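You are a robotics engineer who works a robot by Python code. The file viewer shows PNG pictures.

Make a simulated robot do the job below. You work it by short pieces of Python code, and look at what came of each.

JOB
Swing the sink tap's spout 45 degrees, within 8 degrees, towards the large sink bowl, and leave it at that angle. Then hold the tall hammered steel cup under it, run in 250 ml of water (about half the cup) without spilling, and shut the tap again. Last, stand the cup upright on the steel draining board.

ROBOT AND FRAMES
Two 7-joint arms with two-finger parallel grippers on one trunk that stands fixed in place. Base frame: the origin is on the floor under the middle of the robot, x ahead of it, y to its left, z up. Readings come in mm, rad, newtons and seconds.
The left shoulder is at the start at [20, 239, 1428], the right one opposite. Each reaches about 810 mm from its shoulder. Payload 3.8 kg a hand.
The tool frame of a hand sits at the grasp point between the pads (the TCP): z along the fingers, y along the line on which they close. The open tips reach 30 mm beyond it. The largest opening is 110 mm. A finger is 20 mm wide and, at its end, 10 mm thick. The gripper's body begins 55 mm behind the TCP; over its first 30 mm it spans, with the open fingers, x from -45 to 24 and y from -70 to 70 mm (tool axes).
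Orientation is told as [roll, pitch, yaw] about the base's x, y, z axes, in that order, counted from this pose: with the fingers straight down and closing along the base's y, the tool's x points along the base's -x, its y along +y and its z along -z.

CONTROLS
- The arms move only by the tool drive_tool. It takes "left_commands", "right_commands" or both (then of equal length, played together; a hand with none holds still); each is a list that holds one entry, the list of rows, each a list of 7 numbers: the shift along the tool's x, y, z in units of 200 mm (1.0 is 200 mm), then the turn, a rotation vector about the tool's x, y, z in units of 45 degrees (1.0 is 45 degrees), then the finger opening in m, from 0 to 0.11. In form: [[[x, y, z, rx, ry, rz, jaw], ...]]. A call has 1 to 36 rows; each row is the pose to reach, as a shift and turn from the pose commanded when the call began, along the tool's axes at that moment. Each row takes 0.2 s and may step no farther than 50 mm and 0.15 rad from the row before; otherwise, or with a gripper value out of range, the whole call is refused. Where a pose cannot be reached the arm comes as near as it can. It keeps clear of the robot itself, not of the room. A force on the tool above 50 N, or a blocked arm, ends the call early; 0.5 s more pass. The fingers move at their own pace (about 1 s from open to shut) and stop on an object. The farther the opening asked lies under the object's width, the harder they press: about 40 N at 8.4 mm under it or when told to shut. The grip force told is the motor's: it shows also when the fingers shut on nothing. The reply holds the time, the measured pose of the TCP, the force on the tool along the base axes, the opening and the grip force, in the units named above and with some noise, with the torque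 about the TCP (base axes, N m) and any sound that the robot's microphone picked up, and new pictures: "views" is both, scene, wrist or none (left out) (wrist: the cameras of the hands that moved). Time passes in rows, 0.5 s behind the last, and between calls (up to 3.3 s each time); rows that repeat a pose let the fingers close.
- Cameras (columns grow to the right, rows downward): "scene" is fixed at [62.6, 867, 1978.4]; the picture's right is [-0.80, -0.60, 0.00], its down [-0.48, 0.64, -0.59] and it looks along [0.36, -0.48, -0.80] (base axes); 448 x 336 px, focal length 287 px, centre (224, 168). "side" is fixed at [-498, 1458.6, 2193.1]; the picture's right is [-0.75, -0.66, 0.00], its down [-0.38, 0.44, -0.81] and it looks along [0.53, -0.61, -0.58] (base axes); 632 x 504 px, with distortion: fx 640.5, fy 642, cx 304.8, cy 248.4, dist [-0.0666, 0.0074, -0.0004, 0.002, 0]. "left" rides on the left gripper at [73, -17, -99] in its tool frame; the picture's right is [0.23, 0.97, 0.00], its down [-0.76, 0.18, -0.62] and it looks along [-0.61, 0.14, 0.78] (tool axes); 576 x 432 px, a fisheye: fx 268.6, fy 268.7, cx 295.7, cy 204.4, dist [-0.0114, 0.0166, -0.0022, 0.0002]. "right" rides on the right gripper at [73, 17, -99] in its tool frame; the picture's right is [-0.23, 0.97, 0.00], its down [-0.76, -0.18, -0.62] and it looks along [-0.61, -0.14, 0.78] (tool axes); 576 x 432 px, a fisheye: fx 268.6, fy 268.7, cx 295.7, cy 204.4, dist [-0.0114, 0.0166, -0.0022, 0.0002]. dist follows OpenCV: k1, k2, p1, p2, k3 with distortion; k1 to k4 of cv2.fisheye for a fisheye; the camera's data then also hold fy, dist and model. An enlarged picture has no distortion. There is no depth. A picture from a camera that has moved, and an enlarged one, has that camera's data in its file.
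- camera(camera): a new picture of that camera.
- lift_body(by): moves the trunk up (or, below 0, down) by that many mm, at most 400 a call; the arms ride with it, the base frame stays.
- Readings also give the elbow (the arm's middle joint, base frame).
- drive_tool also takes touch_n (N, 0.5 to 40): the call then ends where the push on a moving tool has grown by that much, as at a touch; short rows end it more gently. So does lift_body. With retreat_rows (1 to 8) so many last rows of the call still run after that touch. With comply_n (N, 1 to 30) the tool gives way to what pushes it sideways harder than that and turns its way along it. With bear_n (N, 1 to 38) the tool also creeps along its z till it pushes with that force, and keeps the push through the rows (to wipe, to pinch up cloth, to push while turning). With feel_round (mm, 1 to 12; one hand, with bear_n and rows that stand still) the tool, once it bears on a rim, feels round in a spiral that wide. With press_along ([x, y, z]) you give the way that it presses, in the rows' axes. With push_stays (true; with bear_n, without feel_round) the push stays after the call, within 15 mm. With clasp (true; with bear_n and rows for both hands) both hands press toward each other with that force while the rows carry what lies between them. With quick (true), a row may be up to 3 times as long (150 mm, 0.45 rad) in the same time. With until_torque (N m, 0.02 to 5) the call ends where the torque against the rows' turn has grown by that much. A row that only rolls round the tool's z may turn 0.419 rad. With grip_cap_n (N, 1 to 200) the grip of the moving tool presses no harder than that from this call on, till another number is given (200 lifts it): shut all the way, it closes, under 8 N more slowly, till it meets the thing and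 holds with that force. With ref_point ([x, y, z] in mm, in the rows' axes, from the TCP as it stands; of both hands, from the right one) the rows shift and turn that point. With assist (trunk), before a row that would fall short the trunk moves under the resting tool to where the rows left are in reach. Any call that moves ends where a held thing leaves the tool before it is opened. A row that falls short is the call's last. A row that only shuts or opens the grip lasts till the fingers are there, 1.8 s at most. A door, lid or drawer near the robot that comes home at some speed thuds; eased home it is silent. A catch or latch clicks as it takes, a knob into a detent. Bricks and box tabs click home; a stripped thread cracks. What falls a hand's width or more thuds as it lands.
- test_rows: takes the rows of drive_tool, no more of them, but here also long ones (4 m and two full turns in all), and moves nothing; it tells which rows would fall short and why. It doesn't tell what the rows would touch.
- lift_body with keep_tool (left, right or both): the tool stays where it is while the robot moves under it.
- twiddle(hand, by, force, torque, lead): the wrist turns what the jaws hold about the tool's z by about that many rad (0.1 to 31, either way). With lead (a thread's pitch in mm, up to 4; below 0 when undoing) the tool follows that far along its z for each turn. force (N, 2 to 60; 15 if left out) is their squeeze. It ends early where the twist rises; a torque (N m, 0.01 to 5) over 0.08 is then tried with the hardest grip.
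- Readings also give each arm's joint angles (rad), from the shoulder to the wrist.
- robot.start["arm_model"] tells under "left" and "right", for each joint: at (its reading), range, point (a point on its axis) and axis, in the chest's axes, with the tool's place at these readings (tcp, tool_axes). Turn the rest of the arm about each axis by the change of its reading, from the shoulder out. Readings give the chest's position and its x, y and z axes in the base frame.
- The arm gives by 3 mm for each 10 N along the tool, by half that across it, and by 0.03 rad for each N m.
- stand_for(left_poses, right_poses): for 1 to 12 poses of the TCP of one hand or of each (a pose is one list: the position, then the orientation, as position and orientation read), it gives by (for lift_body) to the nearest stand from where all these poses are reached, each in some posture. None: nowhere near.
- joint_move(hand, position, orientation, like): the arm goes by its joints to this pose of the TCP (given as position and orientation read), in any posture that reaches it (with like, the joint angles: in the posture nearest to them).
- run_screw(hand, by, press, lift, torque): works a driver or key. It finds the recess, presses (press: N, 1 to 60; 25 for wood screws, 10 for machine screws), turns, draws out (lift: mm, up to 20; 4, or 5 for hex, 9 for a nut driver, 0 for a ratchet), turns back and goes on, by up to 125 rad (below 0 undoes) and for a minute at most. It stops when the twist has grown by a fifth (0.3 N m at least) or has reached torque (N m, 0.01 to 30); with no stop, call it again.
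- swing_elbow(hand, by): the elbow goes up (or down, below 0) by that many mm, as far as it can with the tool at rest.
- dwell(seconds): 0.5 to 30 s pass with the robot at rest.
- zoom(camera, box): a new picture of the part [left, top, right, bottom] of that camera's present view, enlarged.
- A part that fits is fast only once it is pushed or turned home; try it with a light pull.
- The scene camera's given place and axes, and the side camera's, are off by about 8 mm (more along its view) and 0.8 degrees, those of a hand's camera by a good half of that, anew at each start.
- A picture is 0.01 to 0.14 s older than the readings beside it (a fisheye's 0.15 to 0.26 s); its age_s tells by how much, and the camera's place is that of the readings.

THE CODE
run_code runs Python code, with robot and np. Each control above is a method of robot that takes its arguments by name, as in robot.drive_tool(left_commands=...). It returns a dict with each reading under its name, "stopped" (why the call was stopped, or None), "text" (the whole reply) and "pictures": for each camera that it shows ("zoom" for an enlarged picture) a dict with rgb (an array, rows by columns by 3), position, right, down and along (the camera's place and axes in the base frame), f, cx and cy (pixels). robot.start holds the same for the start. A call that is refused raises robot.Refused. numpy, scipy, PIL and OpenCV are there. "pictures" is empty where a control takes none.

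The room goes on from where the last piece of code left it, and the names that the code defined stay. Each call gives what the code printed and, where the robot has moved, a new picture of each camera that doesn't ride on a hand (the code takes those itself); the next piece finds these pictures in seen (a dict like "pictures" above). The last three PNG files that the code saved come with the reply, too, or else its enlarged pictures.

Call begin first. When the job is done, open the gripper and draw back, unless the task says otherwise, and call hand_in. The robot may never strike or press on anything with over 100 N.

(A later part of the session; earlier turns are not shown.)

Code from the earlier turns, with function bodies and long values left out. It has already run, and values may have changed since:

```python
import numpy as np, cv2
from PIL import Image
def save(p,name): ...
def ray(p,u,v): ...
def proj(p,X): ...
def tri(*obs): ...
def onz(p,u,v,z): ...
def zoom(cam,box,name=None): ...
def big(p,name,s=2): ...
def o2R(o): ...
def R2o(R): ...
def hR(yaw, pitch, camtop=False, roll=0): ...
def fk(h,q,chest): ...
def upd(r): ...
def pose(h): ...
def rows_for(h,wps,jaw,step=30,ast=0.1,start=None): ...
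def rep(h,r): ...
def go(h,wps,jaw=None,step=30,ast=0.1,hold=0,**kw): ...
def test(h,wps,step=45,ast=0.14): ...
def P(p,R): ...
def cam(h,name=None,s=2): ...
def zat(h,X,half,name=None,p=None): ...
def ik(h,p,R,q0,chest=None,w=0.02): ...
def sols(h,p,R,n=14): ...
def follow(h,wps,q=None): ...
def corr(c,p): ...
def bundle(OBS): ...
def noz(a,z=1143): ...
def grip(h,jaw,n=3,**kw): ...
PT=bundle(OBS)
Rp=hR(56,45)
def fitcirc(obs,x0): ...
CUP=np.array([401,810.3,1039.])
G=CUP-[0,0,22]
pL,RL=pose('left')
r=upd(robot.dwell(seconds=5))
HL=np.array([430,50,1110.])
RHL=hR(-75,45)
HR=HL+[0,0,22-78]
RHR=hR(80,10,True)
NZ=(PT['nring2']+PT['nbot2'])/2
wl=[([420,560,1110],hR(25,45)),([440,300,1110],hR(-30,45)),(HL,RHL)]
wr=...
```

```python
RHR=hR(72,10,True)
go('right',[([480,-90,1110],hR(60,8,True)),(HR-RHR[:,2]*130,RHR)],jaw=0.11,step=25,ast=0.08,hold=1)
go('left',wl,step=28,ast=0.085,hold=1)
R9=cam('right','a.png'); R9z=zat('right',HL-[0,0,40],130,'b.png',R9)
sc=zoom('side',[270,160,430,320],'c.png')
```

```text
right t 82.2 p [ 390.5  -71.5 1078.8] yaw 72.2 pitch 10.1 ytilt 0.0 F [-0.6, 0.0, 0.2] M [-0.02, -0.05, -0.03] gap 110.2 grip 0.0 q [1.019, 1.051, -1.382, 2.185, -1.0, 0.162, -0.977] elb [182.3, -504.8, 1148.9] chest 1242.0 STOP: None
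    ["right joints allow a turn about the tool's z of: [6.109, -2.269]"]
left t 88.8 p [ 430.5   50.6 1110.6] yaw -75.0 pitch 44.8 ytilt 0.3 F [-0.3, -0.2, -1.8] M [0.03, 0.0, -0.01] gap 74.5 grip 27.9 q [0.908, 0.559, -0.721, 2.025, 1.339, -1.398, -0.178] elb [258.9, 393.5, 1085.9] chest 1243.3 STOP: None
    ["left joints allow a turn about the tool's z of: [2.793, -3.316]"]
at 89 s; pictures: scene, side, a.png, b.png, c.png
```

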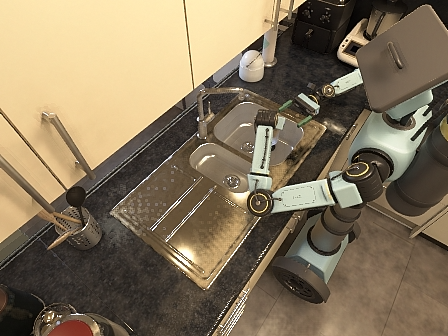

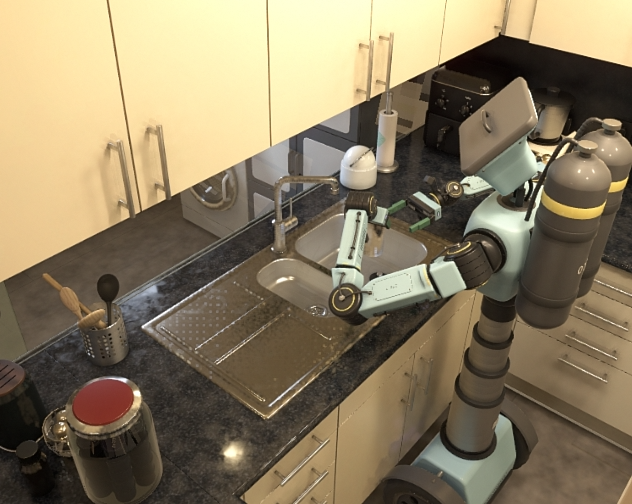

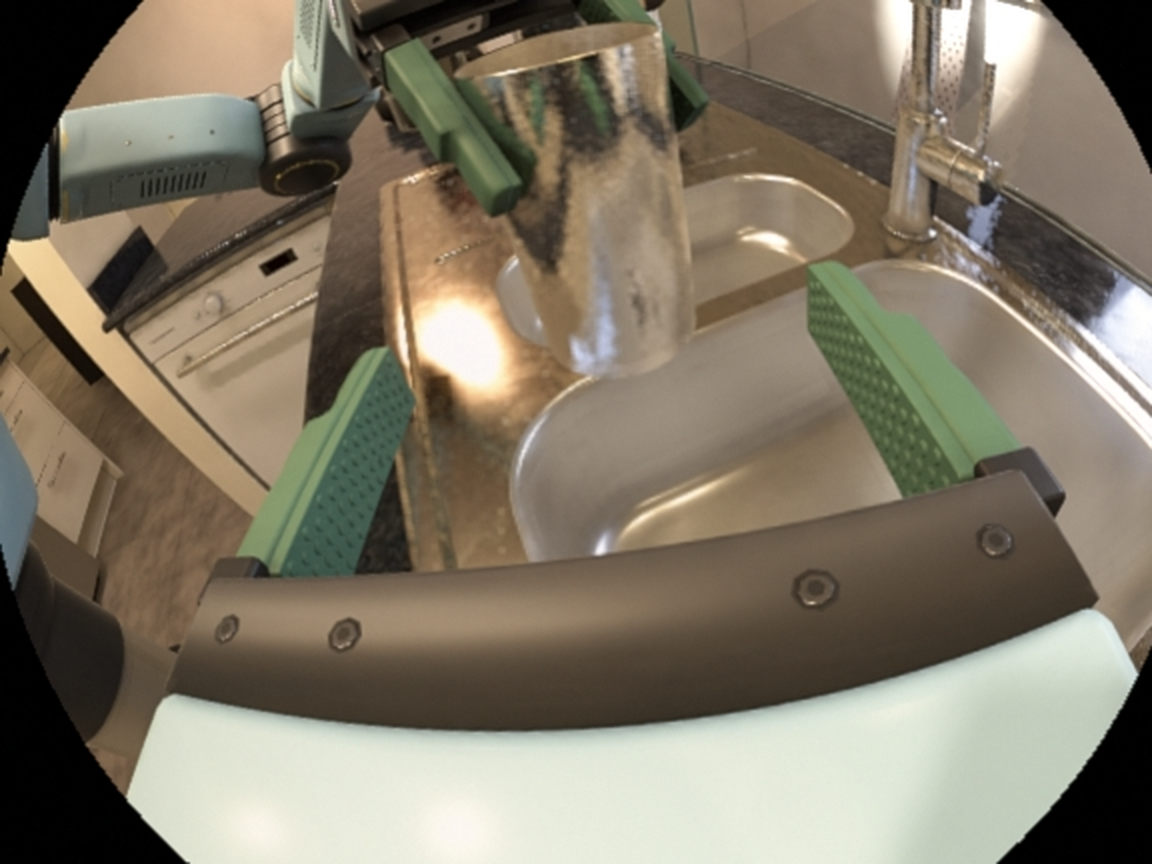

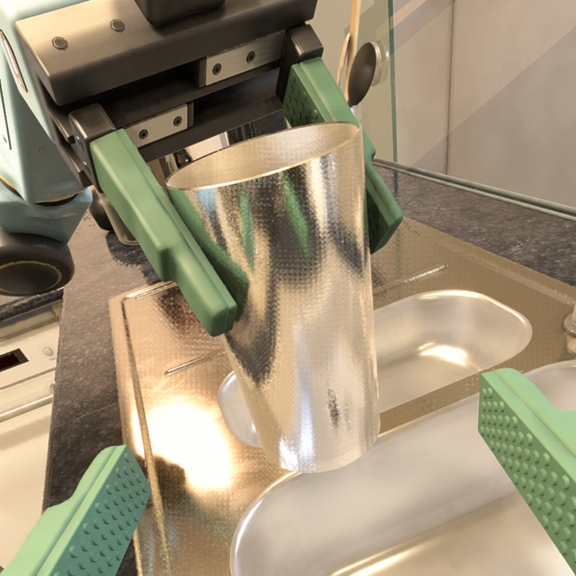

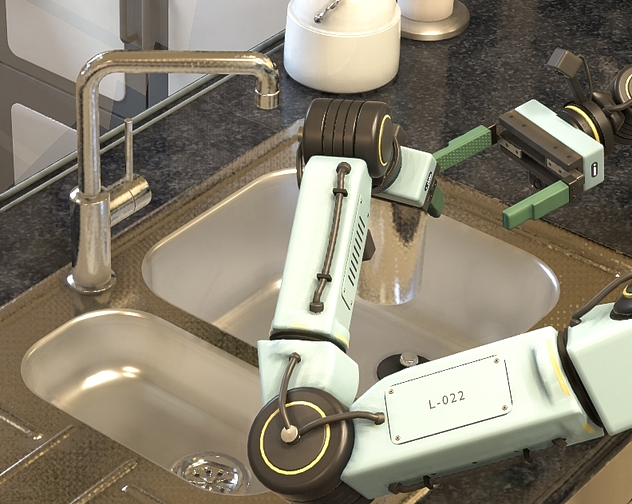

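```python
def overlay(c,p,ctr,name,r=37.5,h=135,extra=()):
    im=p['rgb'].copy(); pc=corr(c,p)
    for z_ in (ctr[2],ctr[2]-h):
        for t in np.linspace(0,2*np.pi,40):
            u,v=proj(pc,[ctr[0]+r*np.cos(t),ctr[1]+r*np.sin(t),z_]); cv2.circle(im,(int(u),int(v)),1,(255,0,0),-1)
    for X in extra:
        u,v=proj(pc,X); cv2.circle(im,(int(u),int(v)),2,(0,0,255),-1)
    Image.fromarray(im).save(name)
pL,RL=pose('left')
overlay('right',R9z,pL+[0,0,21.5],'a.png')
overlay('side',sc,pL+[0,0,21.5],'b.png')
print(fitcirc([('right',R9z,[(166,184),(361,128),(250,141),(270,177),(200,190),(320,123)])],list(pL+[0,0,21])+[37.5]))
```

```text
(array([ 424.8,   32.1, 1136.4,   34.6]), array([0.2, 0.1, 0.3, 0.2, 0.3, 0.2]))
at 89 s; pictures: a.png, b.png
```

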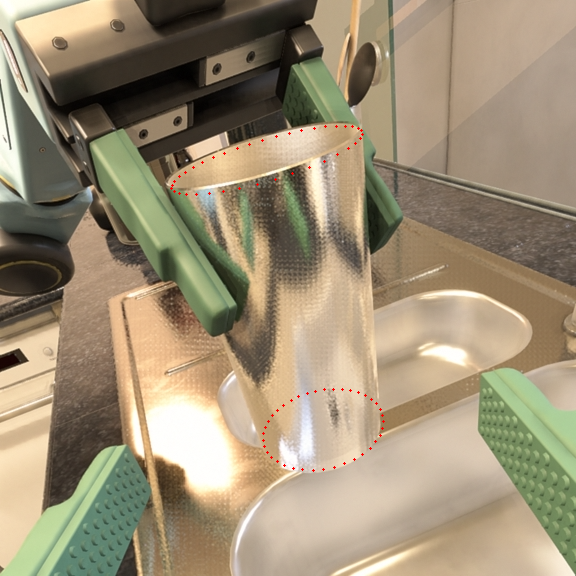

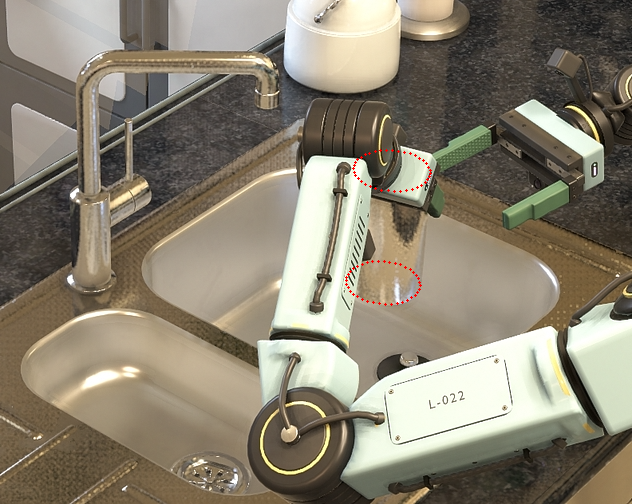

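```python
HR=np.array([pL[0],pL[1],pL[2]+21.5-78])
go('right',[(HR-RHR[:,2]*70,RHR)],step=15,hold=1)
go('right',[(HR,RHR)],step=10,touch_n=4,hold=2)
r=upd(robot.dwell(seconds=5)); print(r['left_mean force'],r['right_mean force'],r['left_position'],r['right_position'])
R10=cam('right','a.png')
L7=cam('left','b.png')
sc=zoom('side',[320,180,440,300],'c.png')
```

```text
right t 90.5 p [ 408.8  -13.9 1064.5] yaw 72.1 pitch 10.1 ytilt -0.0 F [-0.2, -0.1, -0.1] M [0.01, -0.03, 0.06] gap 110.2 grip 0.1 q [1.251, 0.852, -1.679, 2.084, -1.065, -0.026, -0.862] elb [240.8, -462.7, 1166.2] chest 1243.3 STOP: None
    ["right joints allow a turn about the tool's z of: [6.283, -2.793]"]
right t 93.8 p [ 429.3   47.5 1054. ] yaw 71.7 pitch 10.1 ytilt -0.0 F [0.0, -0.4, 0.0] M [0.02, -0.01, 0.0] gap 110.2 grip 0.1 q [1.381, 0.616, -1.845, 1.944, -0.972, -0.182, -0.86] elb [290.5, -401.1, 1181.8] chest 1243.7 STOP: None
    ["right joints allow a turn about the tool's z of: [6.283, -2.793]"]
[0.0, 0.0, -1.63] [-0.03, 0.0, 0.08] [430.7, 50.5, 1110.2] [429.4, 47.3, 1054.1]
at 99 s; pictures: scene, side, a.png, b.png, c.png
```

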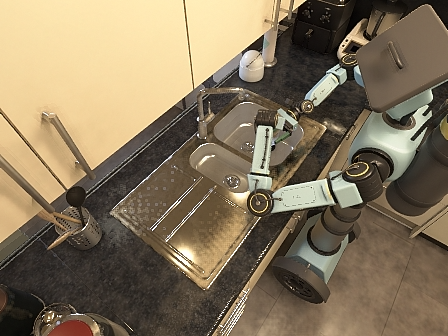

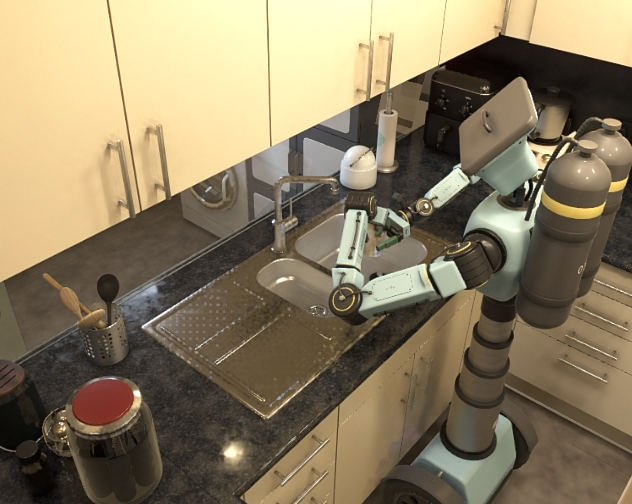

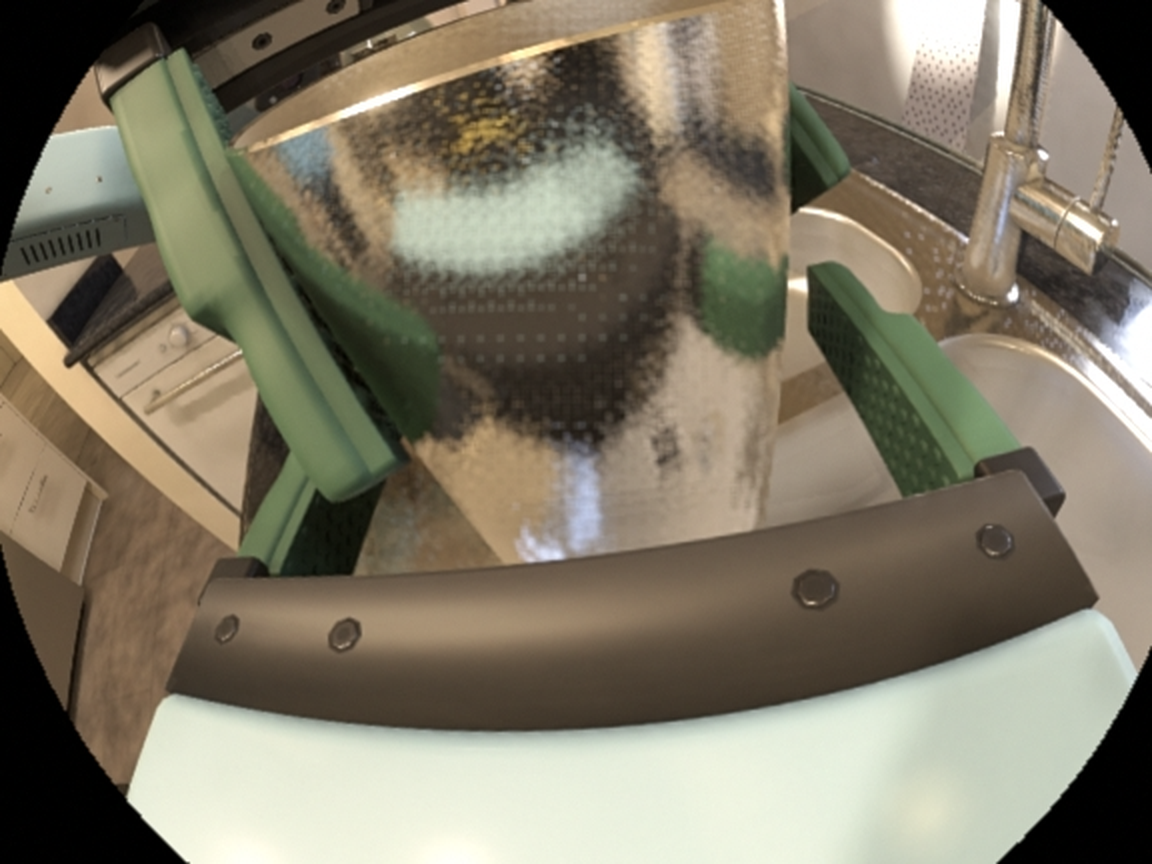

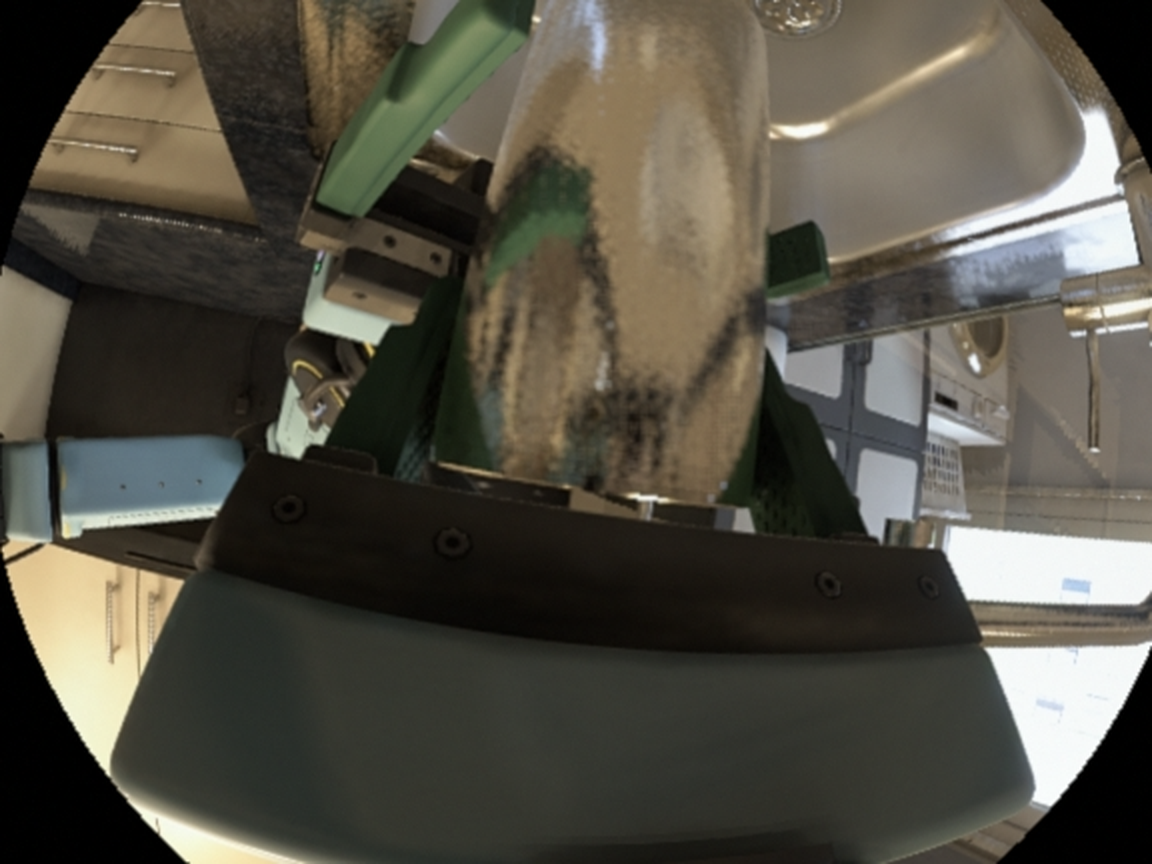

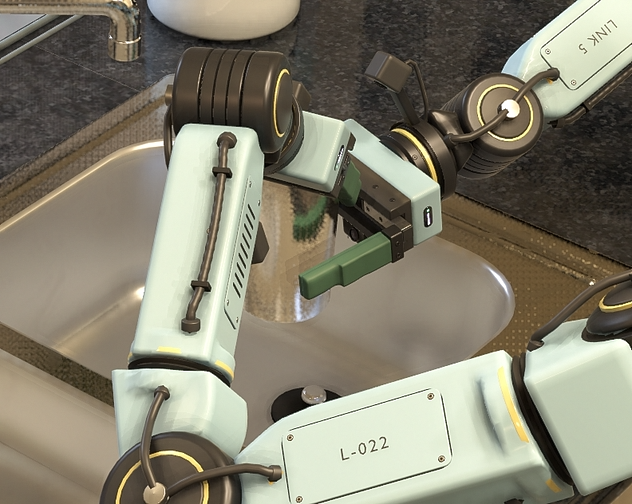

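```python
go('right',[(HR,RHR)],hold=1)
r=grip('right',0.0,n=7,grip_cap_n=35)
print(r['left_contact_force'],r['left_finger_gap'],r['left_grip_force'])
assert 71<r['right_finger_gap']<77 and r['right_grip_force']>20
r=grip('left',0.11,n=4)
r=upd(robot.dwell(seconds=5)); print(r['left_mean force'],r['right_mean force'],r['left_position'],r['right_position'],r['right_orientation'],r['right_finger_gap'])
R11=cam('right','a.png')
```

```text
right t 99.3 p [ 430.9   51.7 1053.1] yaw 72.1 pitch 10.1 ytilt -0.1 F [0.4, 0.9, 0.4] M [0.0, -0.01, 0.0] gap 110.2 grip 0.2 q [1.367, 0.607, -1.826, 1.929, -0.984, -0.161, -0.853] elb [293.3, -398.8, 1180.3] chest 1243.7 STOP: None
    ["right joints allow a turn about the tool's z of: [6.283, -2.793]"]
right t 101.9 p [ 430.8   52.  1053.1] yaw 72.0 pitch 10.1 ytilt -0.1 F [1.1, -0.2, 0.4] M [0.02, -0.02, 0.03] gap 73.9 grip 31.3 q [1.368, 0.607, -1.826, 1.929, -0.983, -0.162, -0.853] elb [293.3, -398.8, 1180.3] chest 1243.7 STOP: None
    ["right joints allow a turn about the tool's z of: [6.283, -2.793]"]
   mean [0.34, 0.21, 0.03]
[-1.3, 0.0, -0.6] 74.4 27.6
left t 103.3 p [ 430.9   52.1 1111.3] yaw -74.8 pitch 44.8 ytilt 0.3 F [1.8, 1.4, 1.4] M [0.0, -0.04, 0.02] gap 109.1 grip 0.0 q [0.908, 0.559, -0.719, 2.023, 1.337, -1.398, -0.178] elb [257.0, 392.9, 1086.3] chest 1243.7 STOP: None
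    ["left joints allow a turn about the tool's z of: [2.793, -3.316]"]
   mean [1.41, 1.04, 0.43]
[2.3, 1.19, 0.76] [-2.28, -1.19, -0.02] [430.9, 52.1, 1111.3] [430.5, 51.8, 1053.5] [0.004, 1.396, -1.877] 73.9
at 108 s; pictures: scene, side, a.png
```

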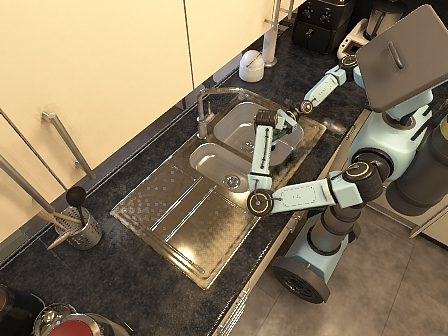

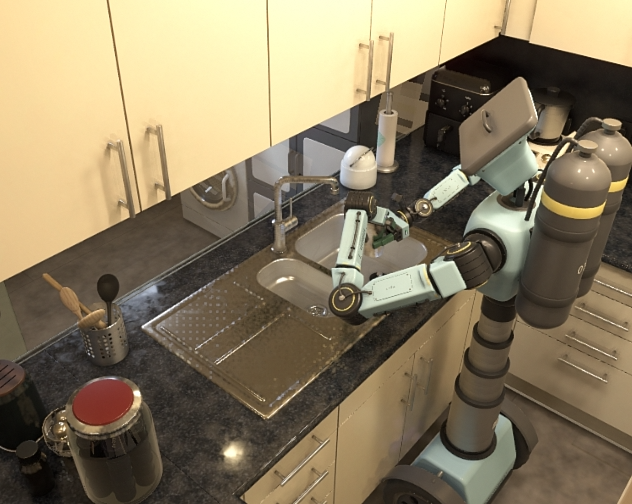

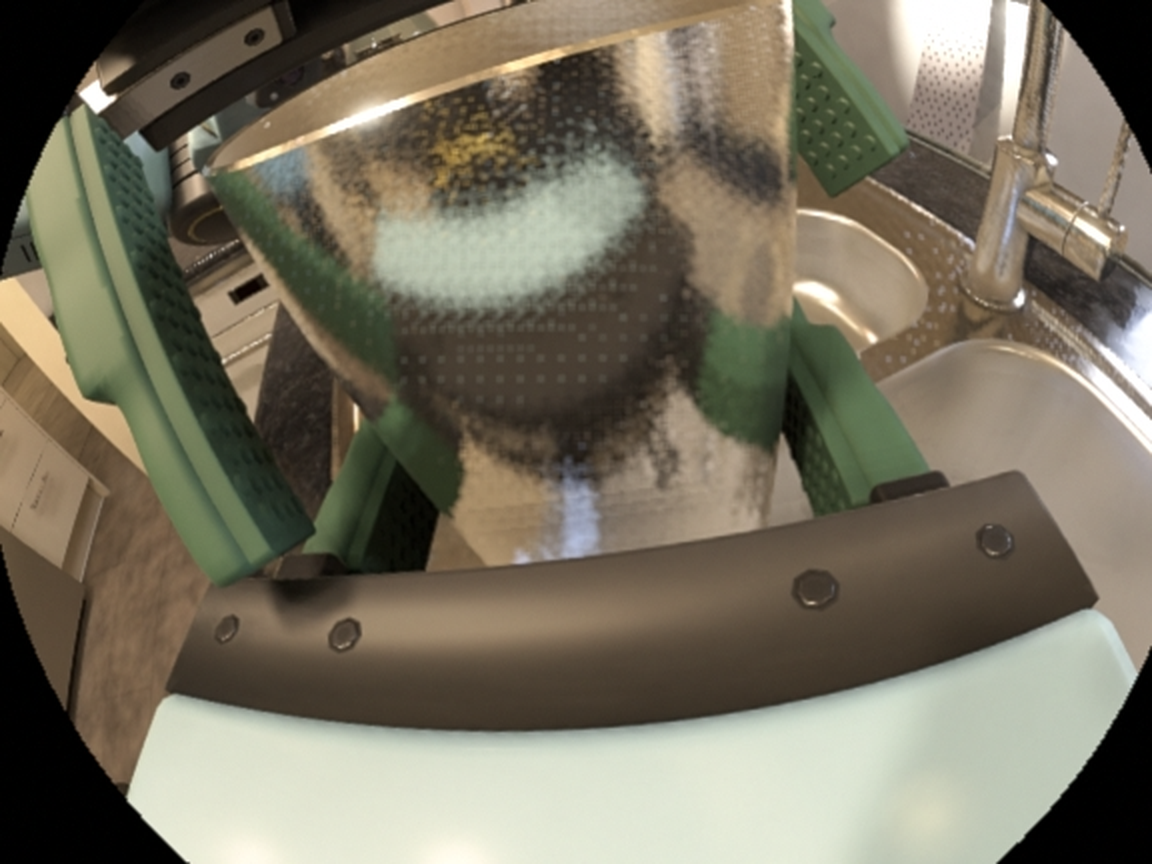

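```python
r=grip('left',0.096,n=3); print(r['right_mean force'])
pL,RL=pose('left')
go('left',[(pL-RL[:,2]*40,RL),(pL-RL[:,2]*100,RL)],step=12,hold=1)
r=upd(robot.dwell(seconds=5)); print(r['left_mean force'],r['right_mean force'],r['left_position'],r['right_position'],r['right_orientation'],r['right_finger_gap'])
L8=cam('left','a.png')
R12=cam('right','b.png')
```

```text
left t 109.5 p [ 430.6   51.5 1110.8] yaw -74.8 pitch 44.8 ytilt 0.3 F [-0.9, 1.0, 0.3] M [0.02, -0.01, 0.02] gap 96.4 grip 0.0 q [0.904, 0.559, -0.721, 2.025, 1.335, -1.396, -0.178] elb [255.3, 393.9, 1083.8] chest 1243.7 STOP: None
    ["left joints allow a turn about the tool's z of: [2.793, -3.316]"]
   mean [0.41, 0.61, 0.15]
[-0.51, -0.23, -0.18]
left t 111.7 p [ 412.1  119.9 1182.5] yaw -74.7 pitch 44.8 ytilt 0.4 F [0.1, -0.6, -0.5] M [0.0, 0.0, -0.02] gap 96.4 grip 0.0 q [0.99, 0.71, -0.553, 2.084, 1.578, -1.515, -0.166] elb [246.9, 437.5, 1126.0] chest 1243.7 STOP: None
    ["left joints allow a turn about the tool's z of: [2.793, -3.142]"]
[0.02, -0.02, 0.0] [-0.05, -0.05, 0.2] [412.3, 119.7, 1182.4] [431.7, 53.5, 1055.2] [0.001, 1.397, -1.88] 73.9
at 117 s; pictures: scene, side, a.png, b.png
```

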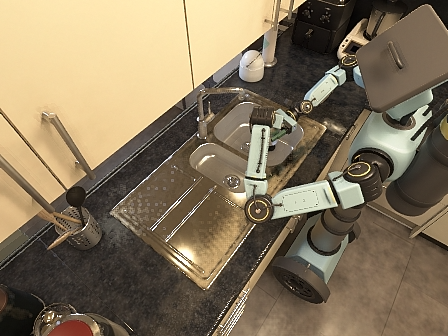

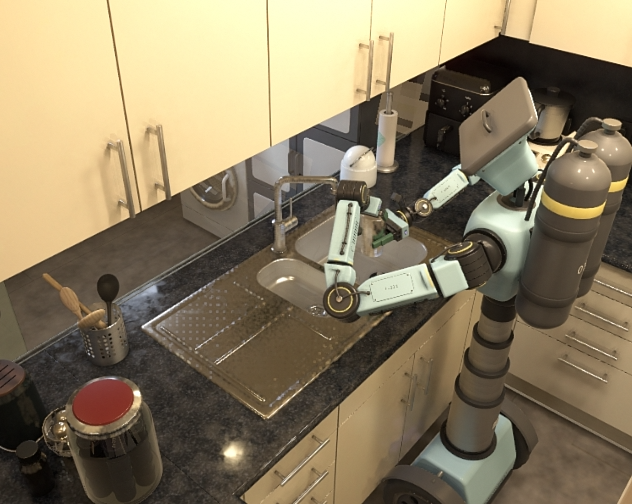

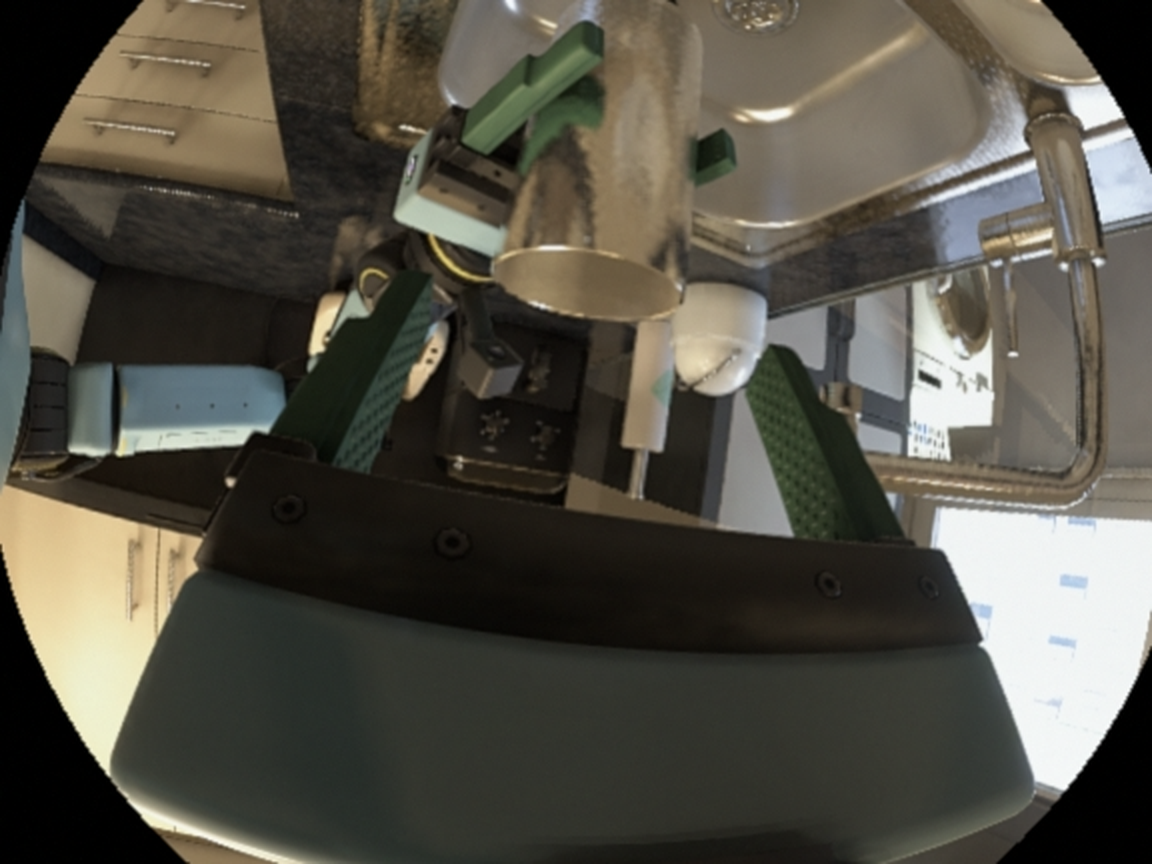

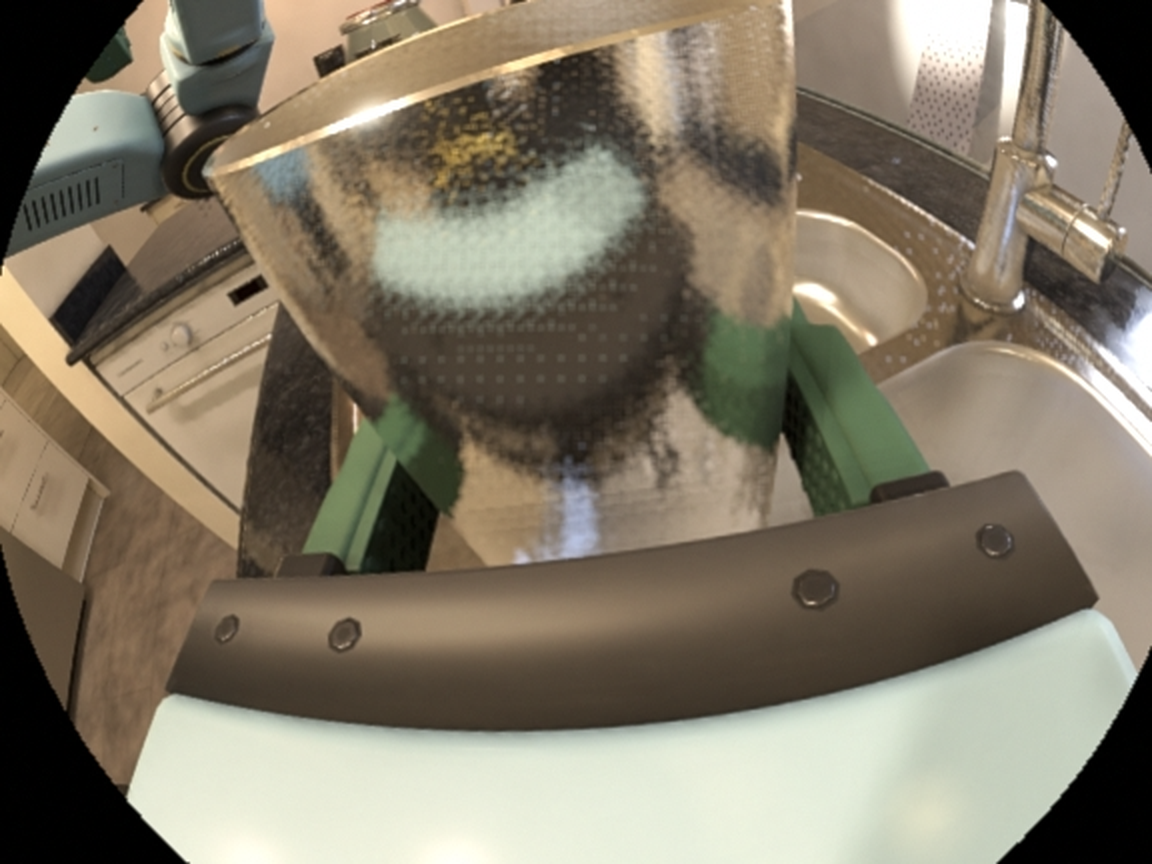

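```python
print(r['text'])
go('left',[([430,230,1190],hR(-55,45))],step=25,hold=1)
for i in range(2):
    r=upd(robot.dwell(seconds=5)); print(r['left_mean force'],r['right_mean force'],r['right_moment'])
pR,RR=pose('right')
go('right',[(pR+[0,0,20],RR)],step=10,hold=3)
for i in range(2):
    r=upd(robot.dwell(seconds=5)); print(r['left_mean force'],r['right_mean force'],r['right_moment'])
```

```text
time_s: 116.7
left_position: [412.3, 119.7, 1182.4]
left_orientation: [0.007, -0.789, -1.316]
left_contact_force: [1.2, 0.2, -0.3]
left_mean force: [0.02, -0.02, 0.0]
left_moment: [0.0, -0.01, 0.03]
left_finger_gap: 96.4
left_grip_force: 0.0
left_joint angles: [0.99, 0.71, -0.555, 2.084, 1.578, -1.515, -0.166]
left_elbow: [246.9, 437.5, 1126.0]
right_position: [431.7, 53.5, 1055.2]
right_orientation: [0.001, 1.397, -1.88]
right_contact_force: [-0.4, -0.6, 0.2]
right_mean force: [-0.05, -0.05, 0.2]
right_moment: [0.03, 0.0, -0.01]
right_finger_gap: 73.9
right_grip_force: 31.1
right_joint angles: [1.363, 0.607, -1.82, 1.929, -0.988, -0.162, -0.855]
right_elbow: [294.9, -399.4, 1180.6]
trunk travel left (down, up): [-339.0, 231.0]
chest position: [0.7, -1.4, 1243.7]
chest axes: [[1.0, 0.0, -0.0001], [0.0, 1.0, 0.0], [0.0001, 0.0, 1.0]]
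left t 118.2 p [ 430.3  229.7 1192.1] yaw -55.5 pitch 44.9 ytilt -0.3 F [0.5, 0.4, 0.2] M [0.03, 0.0, 0.03] gap 96.4 grip 0.2 q [0.866, 0.983, -0.377, 2.107, 1.574, -1.457, -0.066] elb [180.6, 497.3, 1142.8] chest 1243.7 STOP: None
    ["left joints allow a turn about the tool's z of: [2.793, -2.967]"]
[0.08, 0.1, -0.03] [-0.04, -0.06, -0.14] [0.03, 0.02, -0.01]
[-0.1, 0.05, 0.0] [0.05, -0.02, -0.01] [0.0, -0.01, 0.0]
right t 129.3 p [ 431.2   51.4 1076.2] yaw 72.1 pitch 9.9 ytilt 0.0 F [-0.3, 0.3, -1.4] M [0.02, 0.02, 0.01] gap 73.9 grip 30.9 q [1.445, 0.611, -1.859, 1.96, -0.925, -0.18, -0.855] elb [294.4, -403.0, 1199.0] chest 1243.7 STOP: None
    ["right joints allow a turn about the tool's z of: [6.283, -2.793]"]
[0.06, -0.03, -0.04] [-0.03, 0.05, -1.58] [0.0, 0.0, -0.02]
[0.1, -0.2, -0.12] [0.02, 0.05, -1.67] [0.03, 0.01, 0.0]
at 139 s; pictures: scene, side
```

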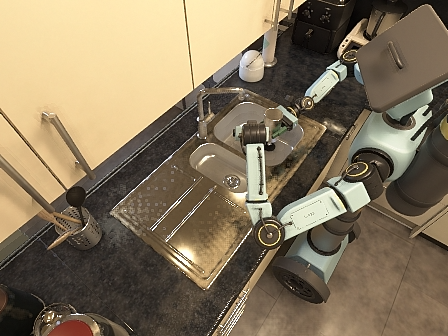

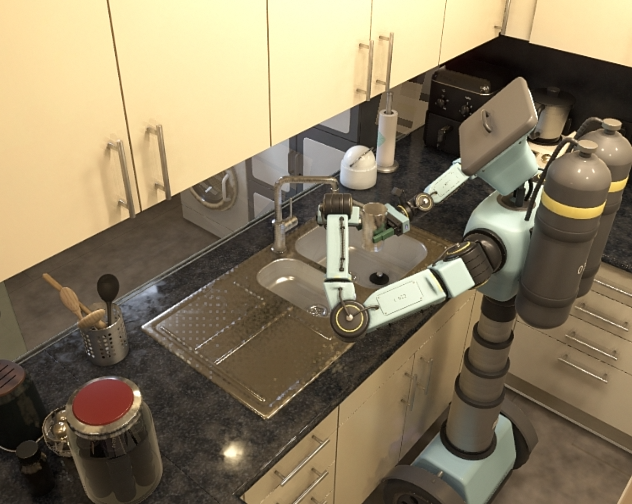

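```python
RF=hR(42,10,True); PF=np.array([NZ[0],NZ[1],963.])
go('right',[([500,20,995],hR(55,10,True)),(PF,RF)],step=15,ast=0.05,hold=2)
go('right',[(PF,RF)],hold=2)
r=upd(robot.dwell(seconds=10)); print(r['left_mean force'],r['right_mean force'],r['right_position'])
L9=cam('left'); L9z=zat('left',[605,27,1050],90,None,L9)
pR,RR=pose('right')
overlay('left',L9z,pR+[0,0,78.8],'a.png',extra=[[NZ[0],NZ[1],z_] for z_ in range(1040,1131,10)])
sc=zoom('side',[260,160,400,280]); overlay('side',sc,pR+[0,0,78.8],'b.png',extra=[[NZ[0],NZ[1],z_] for z_ in range(1040,1131,10)])
R13=cam('right','c.png')
```

```text
right t 143.0 p [604.8  28.8 962.6] yaw 42.0 pitch 10.0 ytilt 0.0 F [-0.8, 0.3, -1.8] M [0.01, 0.0, 0.0] gap 73.9 grip 31.2 q [1.239, 0.323, -1.864, 1.299, -0.878, -0.431, -0.806] elb [315.9, -312.2, 1132.7] chest 1243.6 STOP: None
    ["right joints allow a turn about the tool's z of: [6.283, -2.793]"]
right t 143.7 p [604.8  29.  962.3] yaw 41.9 pitch 10.0 ytilt 0.0 F [-0.5, 0.5, -2.1] M [0.01, 0.02, 0.02] gap 73.9 grip 31.6 q [1.241, 0.328, -1.864, 1.304, -0.88, -0.429, -0.806] elb [316.8, -317.1, 1135.0] chest 1243.6 STOP: None
    ["right joints allow a turn about the tool's z of: [6.283, -2.793]"]
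[0.05, -0.04, -0.03] [0.02, 0.04, -1.56] [604.9, 28.9, 961.9]
at 154 s; pictures: scene, side, a.png, b.png, c.png
```

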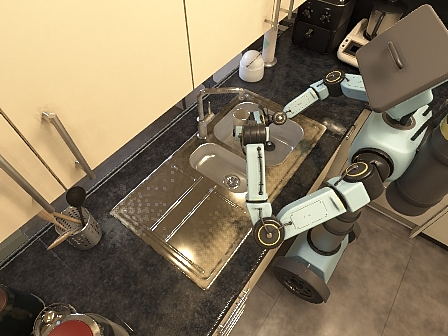

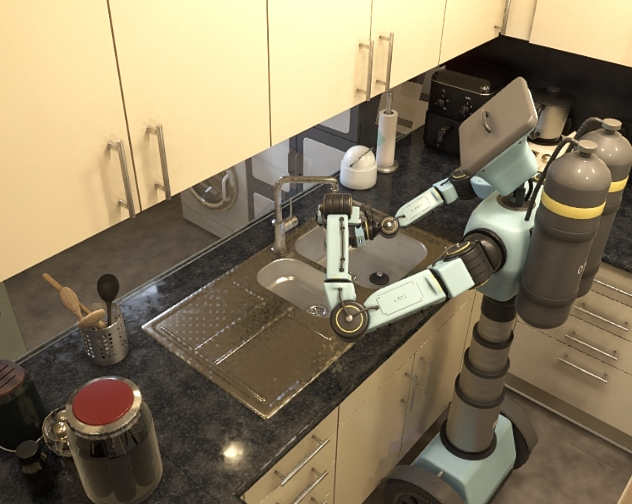

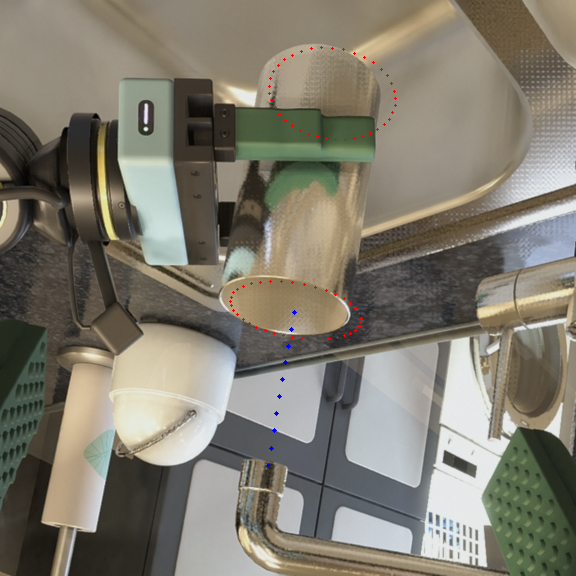

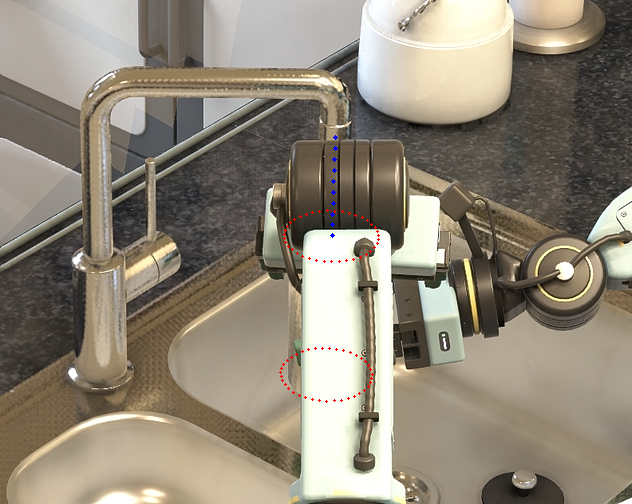

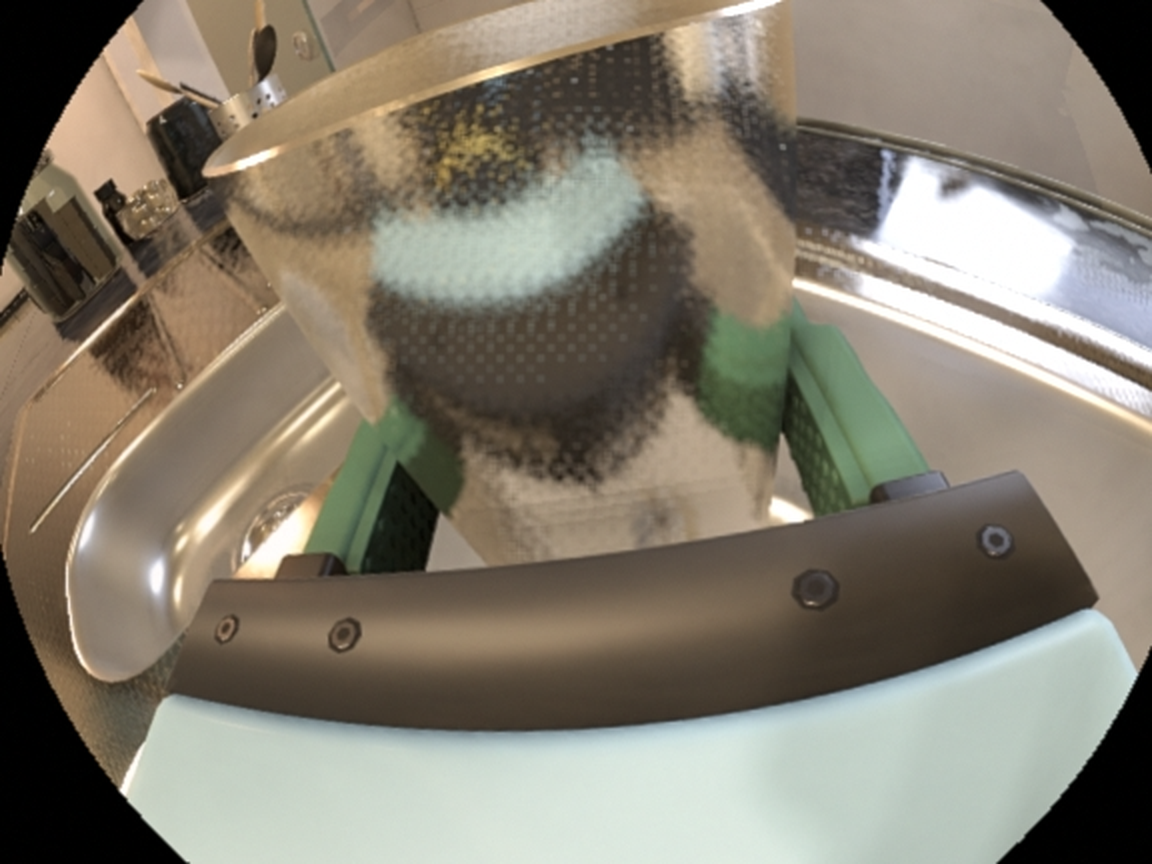

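```python
pR,RR=pose('right')
PF=pR+np.r_[RF[:2,2]*3,1]
go('right',[(PF,RF)],hold=1)
RV=hR(-28,12); LV=np.array([749.6,83.0,1064.]); PV=LV-RV[:,2]*15
w=[([520,225,1130],hR(-35,25)),(PV-RV[:,2]*140,RV),(PV-RV[:,2]*65,RV)]
follow('left',w+[(PV,RV)]); test('left',w+[(PV,RV)])
go('left',w[:2],jaw=0.032,step=20,ast=0.06,hold=1)
L10=cam('left','a.png')
```

```text
right t 154.5 p [607.2  28.7 963.4] yaw 42.0 pitch 10.0 ytilt 0.0 F [0.3, -0.3, -1.9] M [0.04, -0.01, -0.03] gap 73.9 grip 31.4 q [1.243, 0.321, -1.862, 1.295, -0.874, -0.426, -0.806] elb [317.1, -315.1, 1133.8] chest 1243.6 STOP: None
    ["right joints allow a turn about the tool's z of: [6.283, -2.793]"]
[ 520.  225. 1130.] [ 0.54  0.83 -0.33  2.06  1.03 -0.99  0.08] err 0.0 elb [ 161.  468. 1065.] wr [ 379.  324. 1210.]
[ 615.73377422  154.17793483 1096.22631208] [ 0.6   0.45 -0.44  1.75  0.61 -0.71  0.08] err 0.0 elb [ 209.  367. 1014.] wr [ 452.  241. 1136.]
[ 680.50775444  119.73699862 1080.63293527] [ 0.76  0.31 -0.53  1.4   0.65 -0.58 -0.02] err 0.0 elb [ 254.  322. 1036.] wr [ 516.  207. 1120.]
[ 736.64520396   89.88818724 1067.11867536] [ 0.94  0.19 -0.63  1.01  0.81 -0.4  -0.19] err 0.0 elb [ 294.  280. 1075.] wr [ 573.  177. 1107.]
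11 every row is in reach
left t 158.3 p [ 614.9  153.2 1095.4] yaw -27.8 pitch 12.0 ytilt 0.4 F [0.3, 0.7, -0.5] M [0.01, 0.02, 0.0] gap 32.3 grip 0.0 q [0.602, 0.457, -0.461, 1.747, 0.597, -0.703, 0.099] elb [211.8, 369.5, 1014.7] chest 1243.6 STOP: None
    ["left joints allow a turn about the tool's z of: [5.585, -2.443]"]
at 158 s; pictures: scene, side, a.png
```

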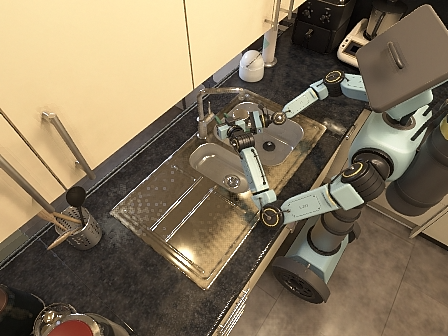

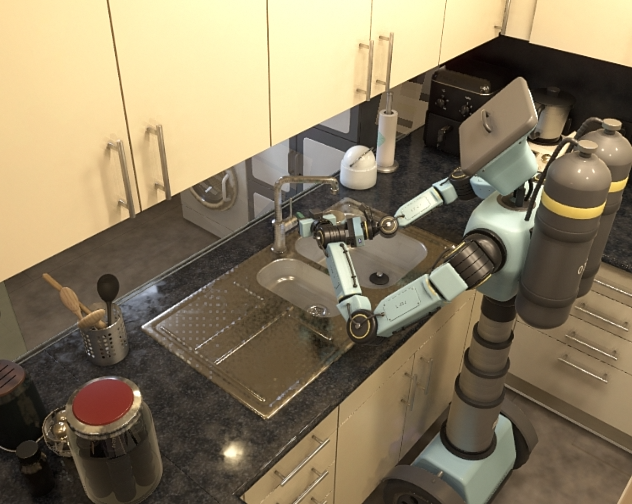

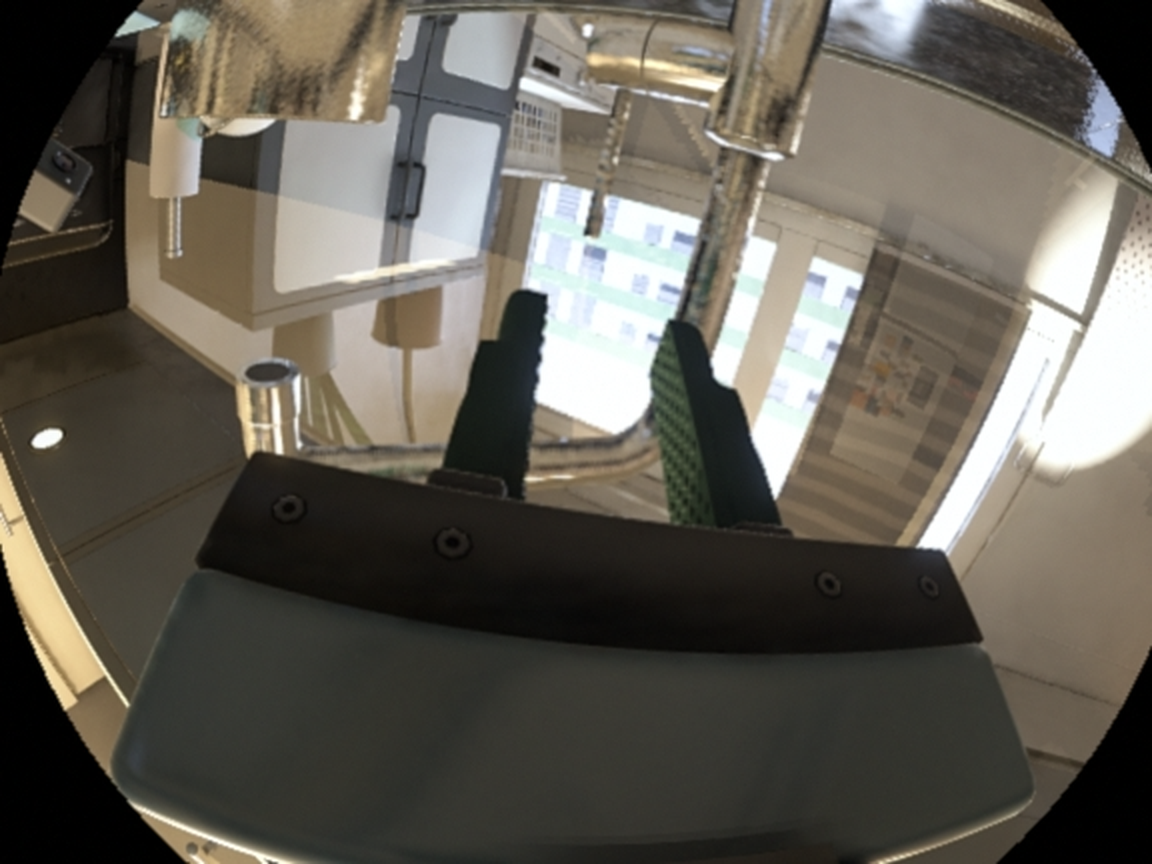

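```python
L10z=zat('left',[750,90,1040],70,'a.png',L10)
go('left',[(PV-RV[:,2]*45,RV)],step=10,touch_n=4,hold=1)
L11=cam('left','b.png'); L11z=zat('left',[750,90,1045],90,'c.png',L11)
for p in (L10z,L11z): print([proj(corr('left',p),PT[n]).round(0) for n in('ltip','lbase','btop')])
```

```text
left t 162.4 p [ 698.6  110.6 1075.9] yaw -28.0 pitch 12.4 ytilt -0.1 F [-0.1, 0.4, -0.4] M [-0.02, -0.01, -0.02] gap 32.3 grip 0.0 q [0.82, 0.283, -0.576, 1.295, 0.668, -0.532, -0.038] elb [266.3, 312.6, 1047.4] chest 1243.6 STOP: None
    ["left joints allow a turn about the tool's z of: [5.934, -2.443]"]
[array([237., 474.]), array([293., 197.]), array([504., 287.])]
[array([230., 470.]), array([303., 142.]), array([585., 266.])]
at 162 s; pictures: scene, side, a.png, b.png, c.png
```

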